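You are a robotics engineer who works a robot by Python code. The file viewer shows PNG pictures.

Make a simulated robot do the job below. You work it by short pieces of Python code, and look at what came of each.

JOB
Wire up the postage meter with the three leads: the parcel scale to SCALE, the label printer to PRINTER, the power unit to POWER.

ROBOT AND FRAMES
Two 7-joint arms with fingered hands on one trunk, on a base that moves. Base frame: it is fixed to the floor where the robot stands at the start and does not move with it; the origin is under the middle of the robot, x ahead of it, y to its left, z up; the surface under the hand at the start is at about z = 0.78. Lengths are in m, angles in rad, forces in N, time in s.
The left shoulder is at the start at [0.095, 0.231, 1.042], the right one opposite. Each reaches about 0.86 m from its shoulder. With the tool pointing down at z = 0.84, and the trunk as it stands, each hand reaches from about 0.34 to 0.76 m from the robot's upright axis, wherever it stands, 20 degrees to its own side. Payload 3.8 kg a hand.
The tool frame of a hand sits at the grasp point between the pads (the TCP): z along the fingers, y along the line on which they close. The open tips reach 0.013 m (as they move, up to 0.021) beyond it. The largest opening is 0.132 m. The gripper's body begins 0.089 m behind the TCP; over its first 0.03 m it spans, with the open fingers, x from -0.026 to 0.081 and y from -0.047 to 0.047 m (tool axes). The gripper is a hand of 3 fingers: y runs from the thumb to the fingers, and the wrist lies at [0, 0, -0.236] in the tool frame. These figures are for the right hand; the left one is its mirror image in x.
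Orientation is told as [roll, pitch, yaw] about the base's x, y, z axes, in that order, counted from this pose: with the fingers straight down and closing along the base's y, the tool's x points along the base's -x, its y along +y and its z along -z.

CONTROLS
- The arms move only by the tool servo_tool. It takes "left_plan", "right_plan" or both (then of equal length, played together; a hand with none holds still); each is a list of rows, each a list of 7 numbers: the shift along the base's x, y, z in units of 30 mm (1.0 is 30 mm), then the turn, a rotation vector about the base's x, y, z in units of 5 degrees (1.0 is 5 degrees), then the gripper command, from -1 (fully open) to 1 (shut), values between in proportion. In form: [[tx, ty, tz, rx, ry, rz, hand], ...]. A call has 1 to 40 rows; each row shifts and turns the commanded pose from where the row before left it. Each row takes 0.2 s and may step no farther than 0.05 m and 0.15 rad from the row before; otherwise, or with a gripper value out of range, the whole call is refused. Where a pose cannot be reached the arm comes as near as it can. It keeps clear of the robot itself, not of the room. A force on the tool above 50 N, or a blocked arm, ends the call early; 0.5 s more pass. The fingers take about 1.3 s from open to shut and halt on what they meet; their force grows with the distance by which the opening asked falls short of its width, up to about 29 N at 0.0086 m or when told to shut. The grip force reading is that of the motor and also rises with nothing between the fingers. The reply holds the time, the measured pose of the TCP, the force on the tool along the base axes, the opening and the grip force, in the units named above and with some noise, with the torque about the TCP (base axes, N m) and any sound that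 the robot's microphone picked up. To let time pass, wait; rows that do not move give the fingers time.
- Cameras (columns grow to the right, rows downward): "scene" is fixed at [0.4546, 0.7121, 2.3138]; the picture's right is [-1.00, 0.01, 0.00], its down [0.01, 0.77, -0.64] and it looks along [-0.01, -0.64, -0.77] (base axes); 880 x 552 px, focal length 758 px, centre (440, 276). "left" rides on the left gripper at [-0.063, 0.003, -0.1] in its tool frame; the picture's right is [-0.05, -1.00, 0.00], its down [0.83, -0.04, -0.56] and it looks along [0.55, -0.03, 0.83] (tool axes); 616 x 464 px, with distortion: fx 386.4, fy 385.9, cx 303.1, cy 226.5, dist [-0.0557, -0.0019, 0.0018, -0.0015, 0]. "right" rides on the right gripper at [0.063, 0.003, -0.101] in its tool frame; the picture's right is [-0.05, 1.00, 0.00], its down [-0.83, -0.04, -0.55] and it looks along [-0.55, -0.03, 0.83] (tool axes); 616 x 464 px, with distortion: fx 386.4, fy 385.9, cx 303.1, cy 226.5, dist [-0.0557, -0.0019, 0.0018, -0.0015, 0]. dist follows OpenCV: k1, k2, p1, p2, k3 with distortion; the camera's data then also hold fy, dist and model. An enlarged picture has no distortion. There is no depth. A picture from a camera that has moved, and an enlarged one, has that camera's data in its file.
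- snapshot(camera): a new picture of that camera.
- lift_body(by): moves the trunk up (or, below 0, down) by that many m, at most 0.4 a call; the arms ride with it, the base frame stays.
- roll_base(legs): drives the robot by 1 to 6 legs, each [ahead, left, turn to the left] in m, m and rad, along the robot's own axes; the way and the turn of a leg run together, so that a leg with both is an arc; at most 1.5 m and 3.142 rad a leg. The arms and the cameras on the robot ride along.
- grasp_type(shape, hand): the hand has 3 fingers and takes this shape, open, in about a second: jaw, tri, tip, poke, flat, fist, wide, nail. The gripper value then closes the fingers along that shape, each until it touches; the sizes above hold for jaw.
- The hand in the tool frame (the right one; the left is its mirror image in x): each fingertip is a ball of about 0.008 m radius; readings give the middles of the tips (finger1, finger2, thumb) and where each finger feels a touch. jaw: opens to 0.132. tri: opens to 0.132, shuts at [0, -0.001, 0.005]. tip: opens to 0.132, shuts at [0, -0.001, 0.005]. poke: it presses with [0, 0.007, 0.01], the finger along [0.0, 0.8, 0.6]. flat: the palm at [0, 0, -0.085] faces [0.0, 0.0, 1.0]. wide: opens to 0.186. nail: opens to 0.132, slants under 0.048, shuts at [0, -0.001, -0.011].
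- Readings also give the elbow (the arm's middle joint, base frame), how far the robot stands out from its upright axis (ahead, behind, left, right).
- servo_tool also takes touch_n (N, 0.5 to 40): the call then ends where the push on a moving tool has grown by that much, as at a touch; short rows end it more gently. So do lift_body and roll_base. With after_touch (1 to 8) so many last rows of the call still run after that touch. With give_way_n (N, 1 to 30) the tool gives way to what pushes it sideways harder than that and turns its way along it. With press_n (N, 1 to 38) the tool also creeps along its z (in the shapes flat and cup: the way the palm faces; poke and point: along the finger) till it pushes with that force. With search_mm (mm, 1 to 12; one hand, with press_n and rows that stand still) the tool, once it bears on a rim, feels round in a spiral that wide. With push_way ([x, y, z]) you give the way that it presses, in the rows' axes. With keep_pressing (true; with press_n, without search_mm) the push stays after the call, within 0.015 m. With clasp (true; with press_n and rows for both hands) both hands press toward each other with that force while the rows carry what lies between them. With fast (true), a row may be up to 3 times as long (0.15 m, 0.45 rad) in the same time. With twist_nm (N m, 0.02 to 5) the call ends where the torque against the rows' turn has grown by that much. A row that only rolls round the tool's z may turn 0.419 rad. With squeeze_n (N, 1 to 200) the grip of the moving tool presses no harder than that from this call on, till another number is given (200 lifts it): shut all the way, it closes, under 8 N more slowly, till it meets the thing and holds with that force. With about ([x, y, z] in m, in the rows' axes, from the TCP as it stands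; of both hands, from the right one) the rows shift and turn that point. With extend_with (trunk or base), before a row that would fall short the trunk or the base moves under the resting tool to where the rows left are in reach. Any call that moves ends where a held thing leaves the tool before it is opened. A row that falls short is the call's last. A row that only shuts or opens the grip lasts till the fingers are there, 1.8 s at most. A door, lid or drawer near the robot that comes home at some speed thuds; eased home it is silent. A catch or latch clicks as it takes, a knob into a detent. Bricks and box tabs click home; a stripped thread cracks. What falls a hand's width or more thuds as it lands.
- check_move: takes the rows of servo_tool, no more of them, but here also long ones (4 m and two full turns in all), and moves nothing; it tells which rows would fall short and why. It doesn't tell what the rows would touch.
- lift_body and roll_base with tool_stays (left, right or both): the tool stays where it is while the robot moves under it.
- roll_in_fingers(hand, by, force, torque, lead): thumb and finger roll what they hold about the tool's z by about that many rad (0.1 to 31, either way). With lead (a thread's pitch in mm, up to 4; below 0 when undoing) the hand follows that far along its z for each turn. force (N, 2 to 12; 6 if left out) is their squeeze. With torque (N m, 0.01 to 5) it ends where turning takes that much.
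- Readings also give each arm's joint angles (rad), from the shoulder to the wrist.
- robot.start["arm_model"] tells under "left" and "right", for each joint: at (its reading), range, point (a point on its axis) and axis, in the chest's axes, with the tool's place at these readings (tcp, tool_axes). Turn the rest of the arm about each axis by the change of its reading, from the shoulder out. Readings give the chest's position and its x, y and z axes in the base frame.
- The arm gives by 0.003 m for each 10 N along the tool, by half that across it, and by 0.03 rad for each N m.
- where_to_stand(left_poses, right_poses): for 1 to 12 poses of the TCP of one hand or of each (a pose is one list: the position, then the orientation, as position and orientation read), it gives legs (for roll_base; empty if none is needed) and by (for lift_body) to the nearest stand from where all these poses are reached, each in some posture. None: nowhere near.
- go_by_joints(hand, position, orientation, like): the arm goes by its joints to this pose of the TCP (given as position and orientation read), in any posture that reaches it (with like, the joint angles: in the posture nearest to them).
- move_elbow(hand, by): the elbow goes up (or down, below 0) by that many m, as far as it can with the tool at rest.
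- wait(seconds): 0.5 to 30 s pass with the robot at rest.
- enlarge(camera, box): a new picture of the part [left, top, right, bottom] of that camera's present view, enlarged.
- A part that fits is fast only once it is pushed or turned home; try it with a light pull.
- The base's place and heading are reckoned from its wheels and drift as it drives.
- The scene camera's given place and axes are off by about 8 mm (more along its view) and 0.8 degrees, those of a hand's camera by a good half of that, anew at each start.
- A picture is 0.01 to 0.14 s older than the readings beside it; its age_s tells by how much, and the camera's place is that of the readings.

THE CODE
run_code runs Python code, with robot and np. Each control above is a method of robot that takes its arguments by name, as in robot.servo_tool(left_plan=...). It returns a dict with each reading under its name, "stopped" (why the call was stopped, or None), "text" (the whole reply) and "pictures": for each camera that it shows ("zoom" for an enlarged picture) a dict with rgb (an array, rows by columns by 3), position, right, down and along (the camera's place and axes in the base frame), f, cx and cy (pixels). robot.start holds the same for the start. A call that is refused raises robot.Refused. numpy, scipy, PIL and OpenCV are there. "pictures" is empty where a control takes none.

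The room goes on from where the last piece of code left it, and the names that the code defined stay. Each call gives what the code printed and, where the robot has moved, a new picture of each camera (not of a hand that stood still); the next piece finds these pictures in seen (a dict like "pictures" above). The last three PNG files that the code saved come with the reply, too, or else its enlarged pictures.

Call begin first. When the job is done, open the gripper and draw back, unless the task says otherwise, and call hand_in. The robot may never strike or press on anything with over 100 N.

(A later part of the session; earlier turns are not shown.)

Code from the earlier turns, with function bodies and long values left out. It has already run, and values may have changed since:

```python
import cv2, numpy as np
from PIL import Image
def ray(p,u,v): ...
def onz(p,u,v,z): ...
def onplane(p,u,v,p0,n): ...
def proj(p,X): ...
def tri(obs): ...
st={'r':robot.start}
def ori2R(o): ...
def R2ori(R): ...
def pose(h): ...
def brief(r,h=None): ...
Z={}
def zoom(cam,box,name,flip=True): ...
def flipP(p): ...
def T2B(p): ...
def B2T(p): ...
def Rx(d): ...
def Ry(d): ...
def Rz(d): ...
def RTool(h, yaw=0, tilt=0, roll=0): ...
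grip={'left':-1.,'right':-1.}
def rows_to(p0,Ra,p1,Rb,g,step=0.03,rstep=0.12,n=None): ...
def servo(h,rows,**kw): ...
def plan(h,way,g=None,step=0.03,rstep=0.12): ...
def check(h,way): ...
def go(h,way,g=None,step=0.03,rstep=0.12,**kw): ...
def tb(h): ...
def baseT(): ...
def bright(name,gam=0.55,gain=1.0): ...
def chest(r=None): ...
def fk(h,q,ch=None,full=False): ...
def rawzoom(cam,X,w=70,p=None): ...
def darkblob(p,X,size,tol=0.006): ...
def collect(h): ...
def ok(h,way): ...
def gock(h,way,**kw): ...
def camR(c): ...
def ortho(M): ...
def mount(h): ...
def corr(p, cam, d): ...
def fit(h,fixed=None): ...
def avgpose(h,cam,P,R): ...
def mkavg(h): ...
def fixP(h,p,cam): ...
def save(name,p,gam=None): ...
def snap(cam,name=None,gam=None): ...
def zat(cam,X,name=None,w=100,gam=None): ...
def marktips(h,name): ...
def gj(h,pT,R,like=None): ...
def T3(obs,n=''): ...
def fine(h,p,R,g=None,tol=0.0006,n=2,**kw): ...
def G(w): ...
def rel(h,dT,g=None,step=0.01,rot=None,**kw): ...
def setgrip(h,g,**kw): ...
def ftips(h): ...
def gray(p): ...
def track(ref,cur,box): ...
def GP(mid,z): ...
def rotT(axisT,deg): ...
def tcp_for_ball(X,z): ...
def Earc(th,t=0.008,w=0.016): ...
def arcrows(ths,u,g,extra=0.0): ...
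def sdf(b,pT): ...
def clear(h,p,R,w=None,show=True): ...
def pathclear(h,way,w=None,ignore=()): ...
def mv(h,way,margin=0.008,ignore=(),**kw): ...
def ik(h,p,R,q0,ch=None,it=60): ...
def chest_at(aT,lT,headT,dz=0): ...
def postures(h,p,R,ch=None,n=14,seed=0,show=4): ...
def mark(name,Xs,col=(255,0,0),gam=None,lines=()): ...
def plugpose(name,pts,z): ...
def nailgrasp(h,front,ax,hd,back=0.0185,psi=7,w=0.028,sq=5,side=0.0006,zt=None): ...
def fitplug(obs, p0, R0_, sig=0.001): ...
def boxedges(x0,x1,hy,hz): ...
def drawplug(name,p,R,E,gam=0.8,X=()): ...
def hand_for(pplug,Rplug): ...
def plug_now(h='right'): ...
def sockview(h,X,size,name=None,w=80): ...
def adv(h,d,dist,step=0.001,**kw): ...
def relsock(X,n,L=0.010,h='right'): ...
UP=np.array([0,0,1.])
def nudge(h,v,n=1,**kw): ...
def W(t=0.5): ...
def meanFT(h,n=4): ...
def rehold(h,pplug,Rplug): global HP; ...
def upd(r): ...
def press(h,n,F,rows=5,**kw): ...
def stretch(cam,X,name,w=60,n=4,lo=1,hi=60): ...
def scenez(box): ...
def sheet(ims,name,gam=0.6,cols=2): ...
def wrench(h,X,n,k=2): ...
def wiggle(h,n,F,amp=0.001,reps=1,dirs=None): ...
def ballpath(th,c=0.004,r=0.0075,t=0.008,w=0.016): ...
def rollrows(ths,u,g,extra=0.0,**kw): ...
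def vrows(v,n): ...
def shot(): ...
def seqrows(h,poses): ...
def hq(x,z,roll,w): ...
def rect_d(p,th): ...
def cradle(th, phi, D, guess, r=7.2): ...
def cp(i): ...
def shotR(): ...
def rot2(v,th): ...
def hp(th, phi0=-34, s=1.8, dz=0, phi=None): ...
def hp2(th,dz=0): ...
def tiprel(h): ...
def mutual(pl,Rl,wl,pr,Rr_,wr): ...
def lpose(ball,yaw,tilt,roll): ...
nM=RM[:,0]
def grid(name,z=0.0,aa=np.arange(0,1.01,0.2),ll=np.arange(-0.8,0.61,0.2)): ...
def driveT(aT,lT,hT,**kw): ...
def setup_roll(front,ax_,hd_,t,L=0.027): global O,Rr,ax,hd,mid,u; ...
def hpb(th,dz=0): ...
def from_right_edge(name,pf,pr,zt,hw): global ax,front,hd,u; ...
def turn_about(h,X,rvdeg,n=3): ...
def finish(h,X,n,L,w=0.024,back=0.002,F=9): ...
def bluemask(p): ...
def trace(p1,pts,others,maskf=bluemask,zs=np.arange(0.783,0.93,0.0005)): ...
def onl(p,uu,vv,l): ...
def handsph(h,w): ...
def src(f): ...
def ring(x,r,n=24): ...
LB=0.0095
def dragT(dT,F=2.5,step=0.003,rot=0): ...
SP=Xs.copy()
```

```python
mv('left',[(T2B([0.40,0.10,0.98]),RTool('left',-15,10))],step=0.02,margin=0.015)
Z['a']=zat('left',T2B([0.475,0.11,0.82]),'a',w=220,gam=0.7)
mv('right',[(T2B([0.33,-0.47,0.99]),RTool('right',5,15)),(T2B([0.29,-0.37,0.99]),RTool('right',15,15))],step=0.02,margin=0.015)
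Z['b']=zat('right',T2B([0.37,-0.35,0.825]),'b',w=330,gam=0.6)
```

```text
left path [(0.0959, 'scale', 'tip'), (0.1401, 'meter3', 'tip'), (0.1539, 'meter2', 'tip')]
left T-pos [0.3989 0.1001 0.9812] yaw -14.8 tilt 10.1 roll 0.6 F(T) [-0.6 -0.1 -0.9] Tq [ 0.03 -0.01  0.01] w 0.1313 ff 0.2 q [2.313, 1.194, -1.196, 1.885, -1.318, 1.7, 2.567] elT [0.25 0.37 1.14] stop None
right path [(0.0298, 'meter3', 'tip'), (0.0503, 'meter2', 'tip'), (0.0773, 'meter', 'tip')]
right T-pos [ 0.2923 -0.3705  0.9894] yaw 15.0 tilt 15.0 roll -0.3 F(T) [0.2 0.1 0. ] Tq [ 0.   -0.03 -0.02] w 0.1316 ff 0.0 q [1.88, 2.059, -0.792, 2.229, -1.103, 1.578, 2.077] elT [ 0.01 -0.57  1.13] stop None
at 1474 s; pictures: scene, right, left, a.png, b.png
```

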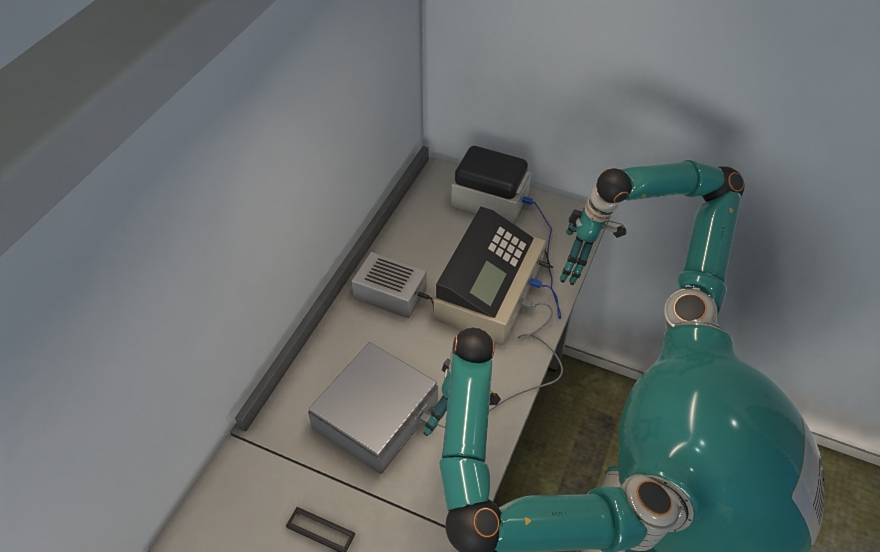

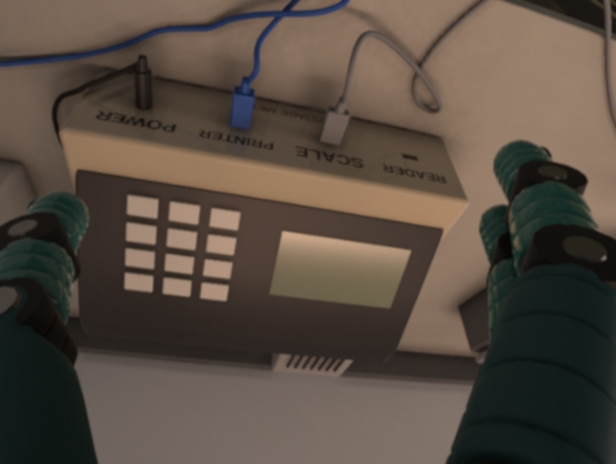

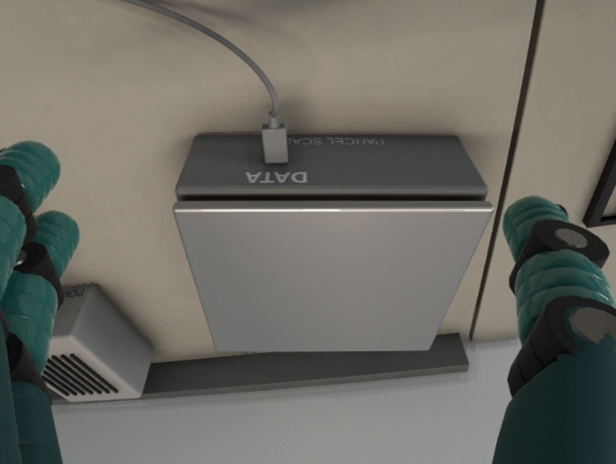

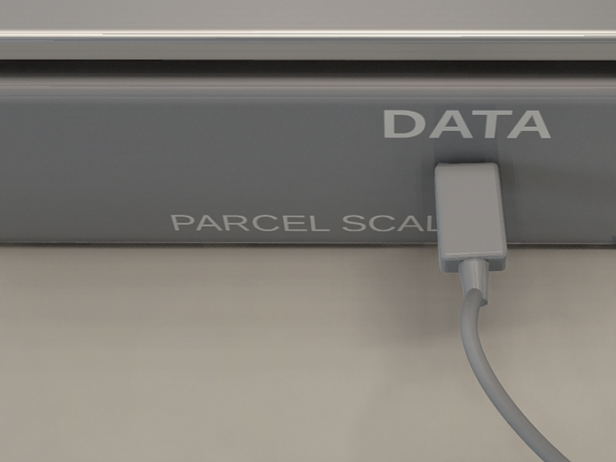

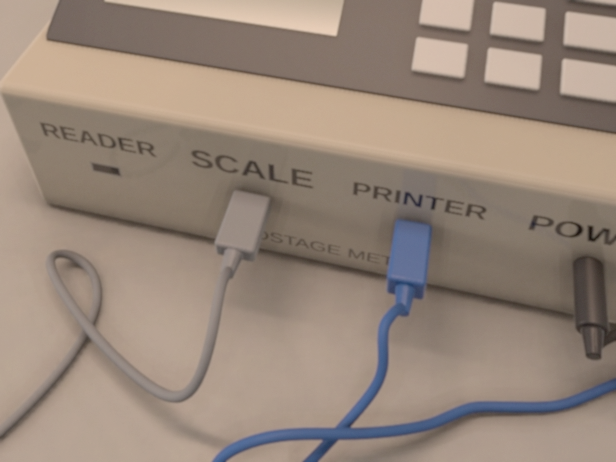

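```python
driveT(-0.21,-0.01,0); r=W(3.0); tb('left'); tb('right')
s0=robot.start['pictures']['scene']['rgb']; s1=robot.snapshot(camera='scene')['pictures']['scene']['rgb']
box=(290,130,620,480)
def crop(a): return np.array(Image.fromarray(a).crop(box).resize((660,700),Image.LANCZOS))
Image.fromarray(np.hstack([crop(s0),crop(s1)])).save('cmp.png')
Image.fromarray(((crop(s0).astype(int)+crop(s1))//2).astype(np.uint8)).save('blend.png')
Z['sc']=zat('scene',T2B([0.50,-0.30,0.82]),'sc',w=400,gam=0.8)
```

```text
base T [-0.2097 -0.0181] head 0.11459155902616475
None
left T-pos [0.288  0.1137 0.9804] yaw -14.9 tilt 10.1 roll 0.5 F(T) [ 0.8 -1.3  0.1] Tq [-0.    0.05  0.  ] w 0.1313 ff 0.1 q [2.311, 1.192, -1.196, 1.887, -1.318, 1.698, 2.566] elT [0.14 0.39 1.14] stop None
right T-pos [ 0.1809 -0.357   0.9906] yaw 15.1 tilt 15.0 roll -0.2 F(T) [ 0.2 -1.1 -0.6] Tq [ 0.01  0.02 -0.01] w 0.1316 ff 0.1 q [1.88, 2.059, -0.794, 2.227, -1.101, 1.576, 2.075] elT [-0.1  -0.56  1.13] stop None
at 1479 s; pictures: scene, right, left, cmp.png, blend.png, sc.png
```

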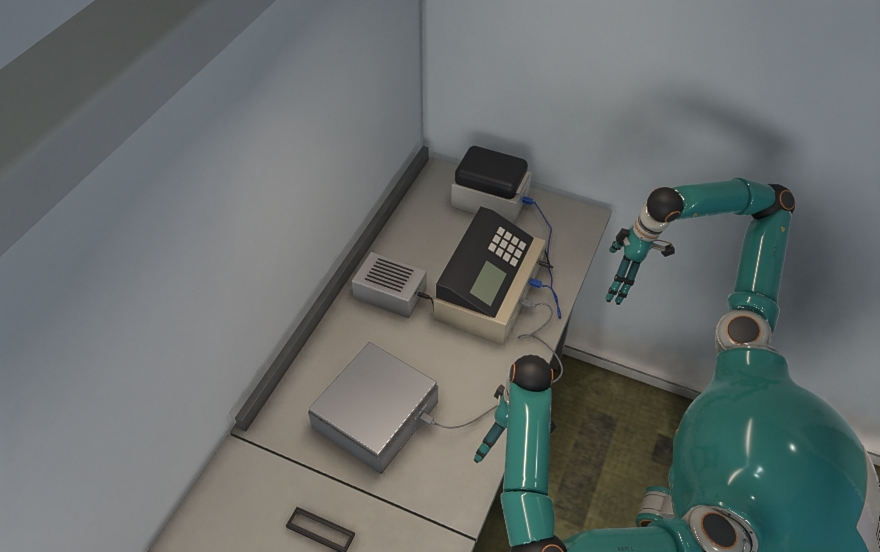

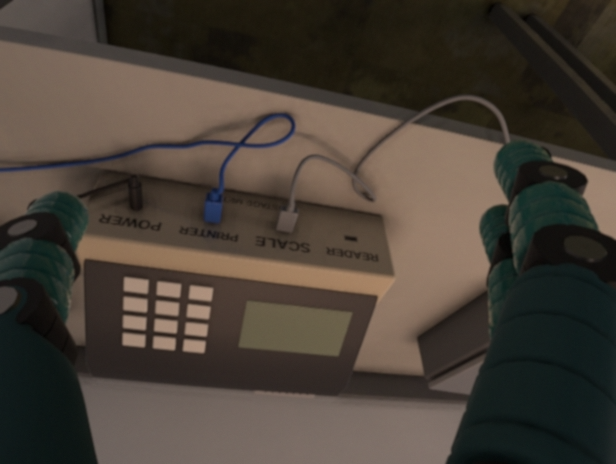

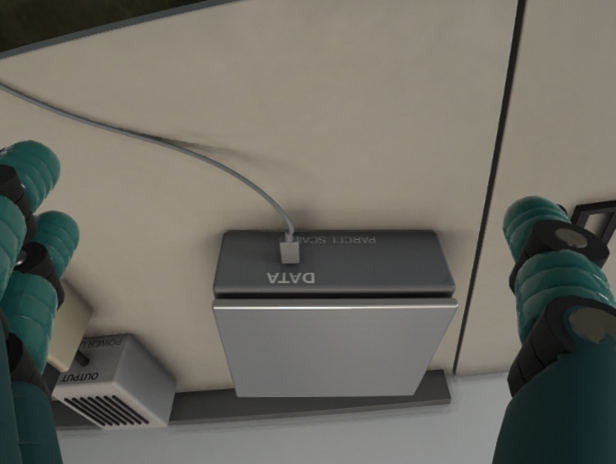

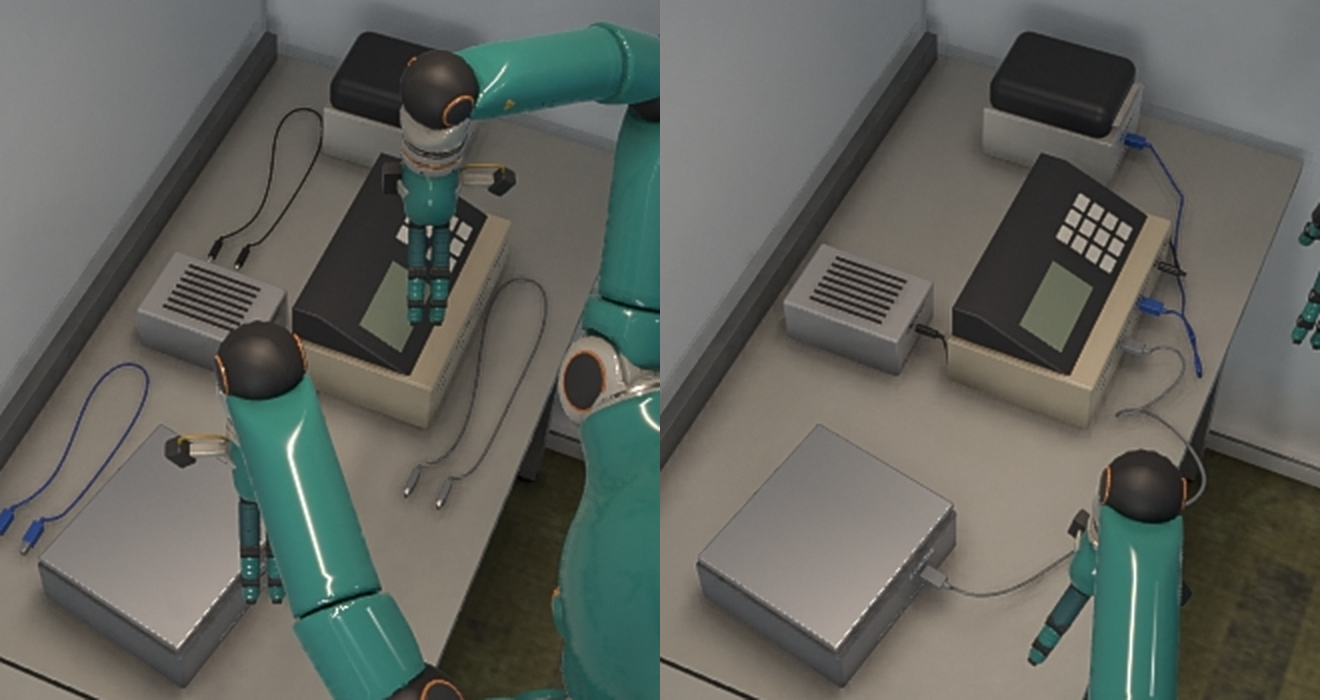

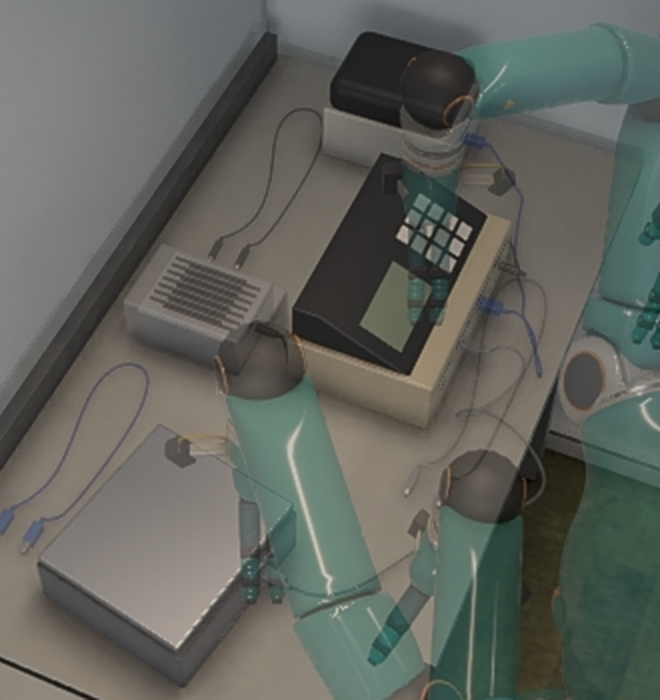

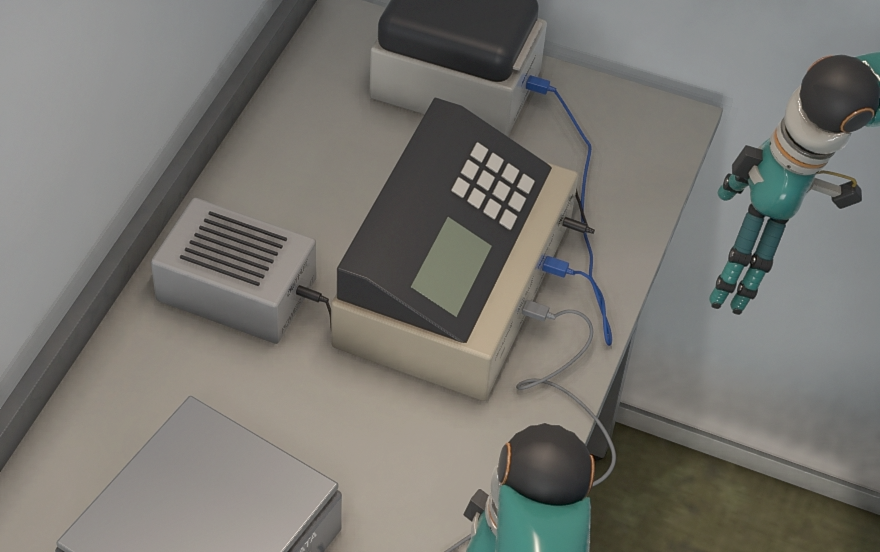

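```python
sp=robot.start['pictures']['scene']
def cpx(u,v): return (290+u/2,130+v/2)
for a_,b_ in [((178,253),(826-660,245)),((136,310),(785-660,301))]:
    A=onz(sp,*cpx(*a_),0.855);B=onz(sp,*cpx(*b_),0.855); print(B2T(B-A).round(4),round(float(np.linalg.norm(B-A)),4))
print(st['r']['left_gripper_width'],st['r']['right_gripper_width'])
```

```text
[ 0.0202 -0.006   0.    ] 0.021
[ 0.0192 -0.0072  0.    ] 0.0205
0.1313 0.1316
at 1479 s; pictures: none, as the robot has not moved
```

Request:
hand_in()

```text
Handed in.
```

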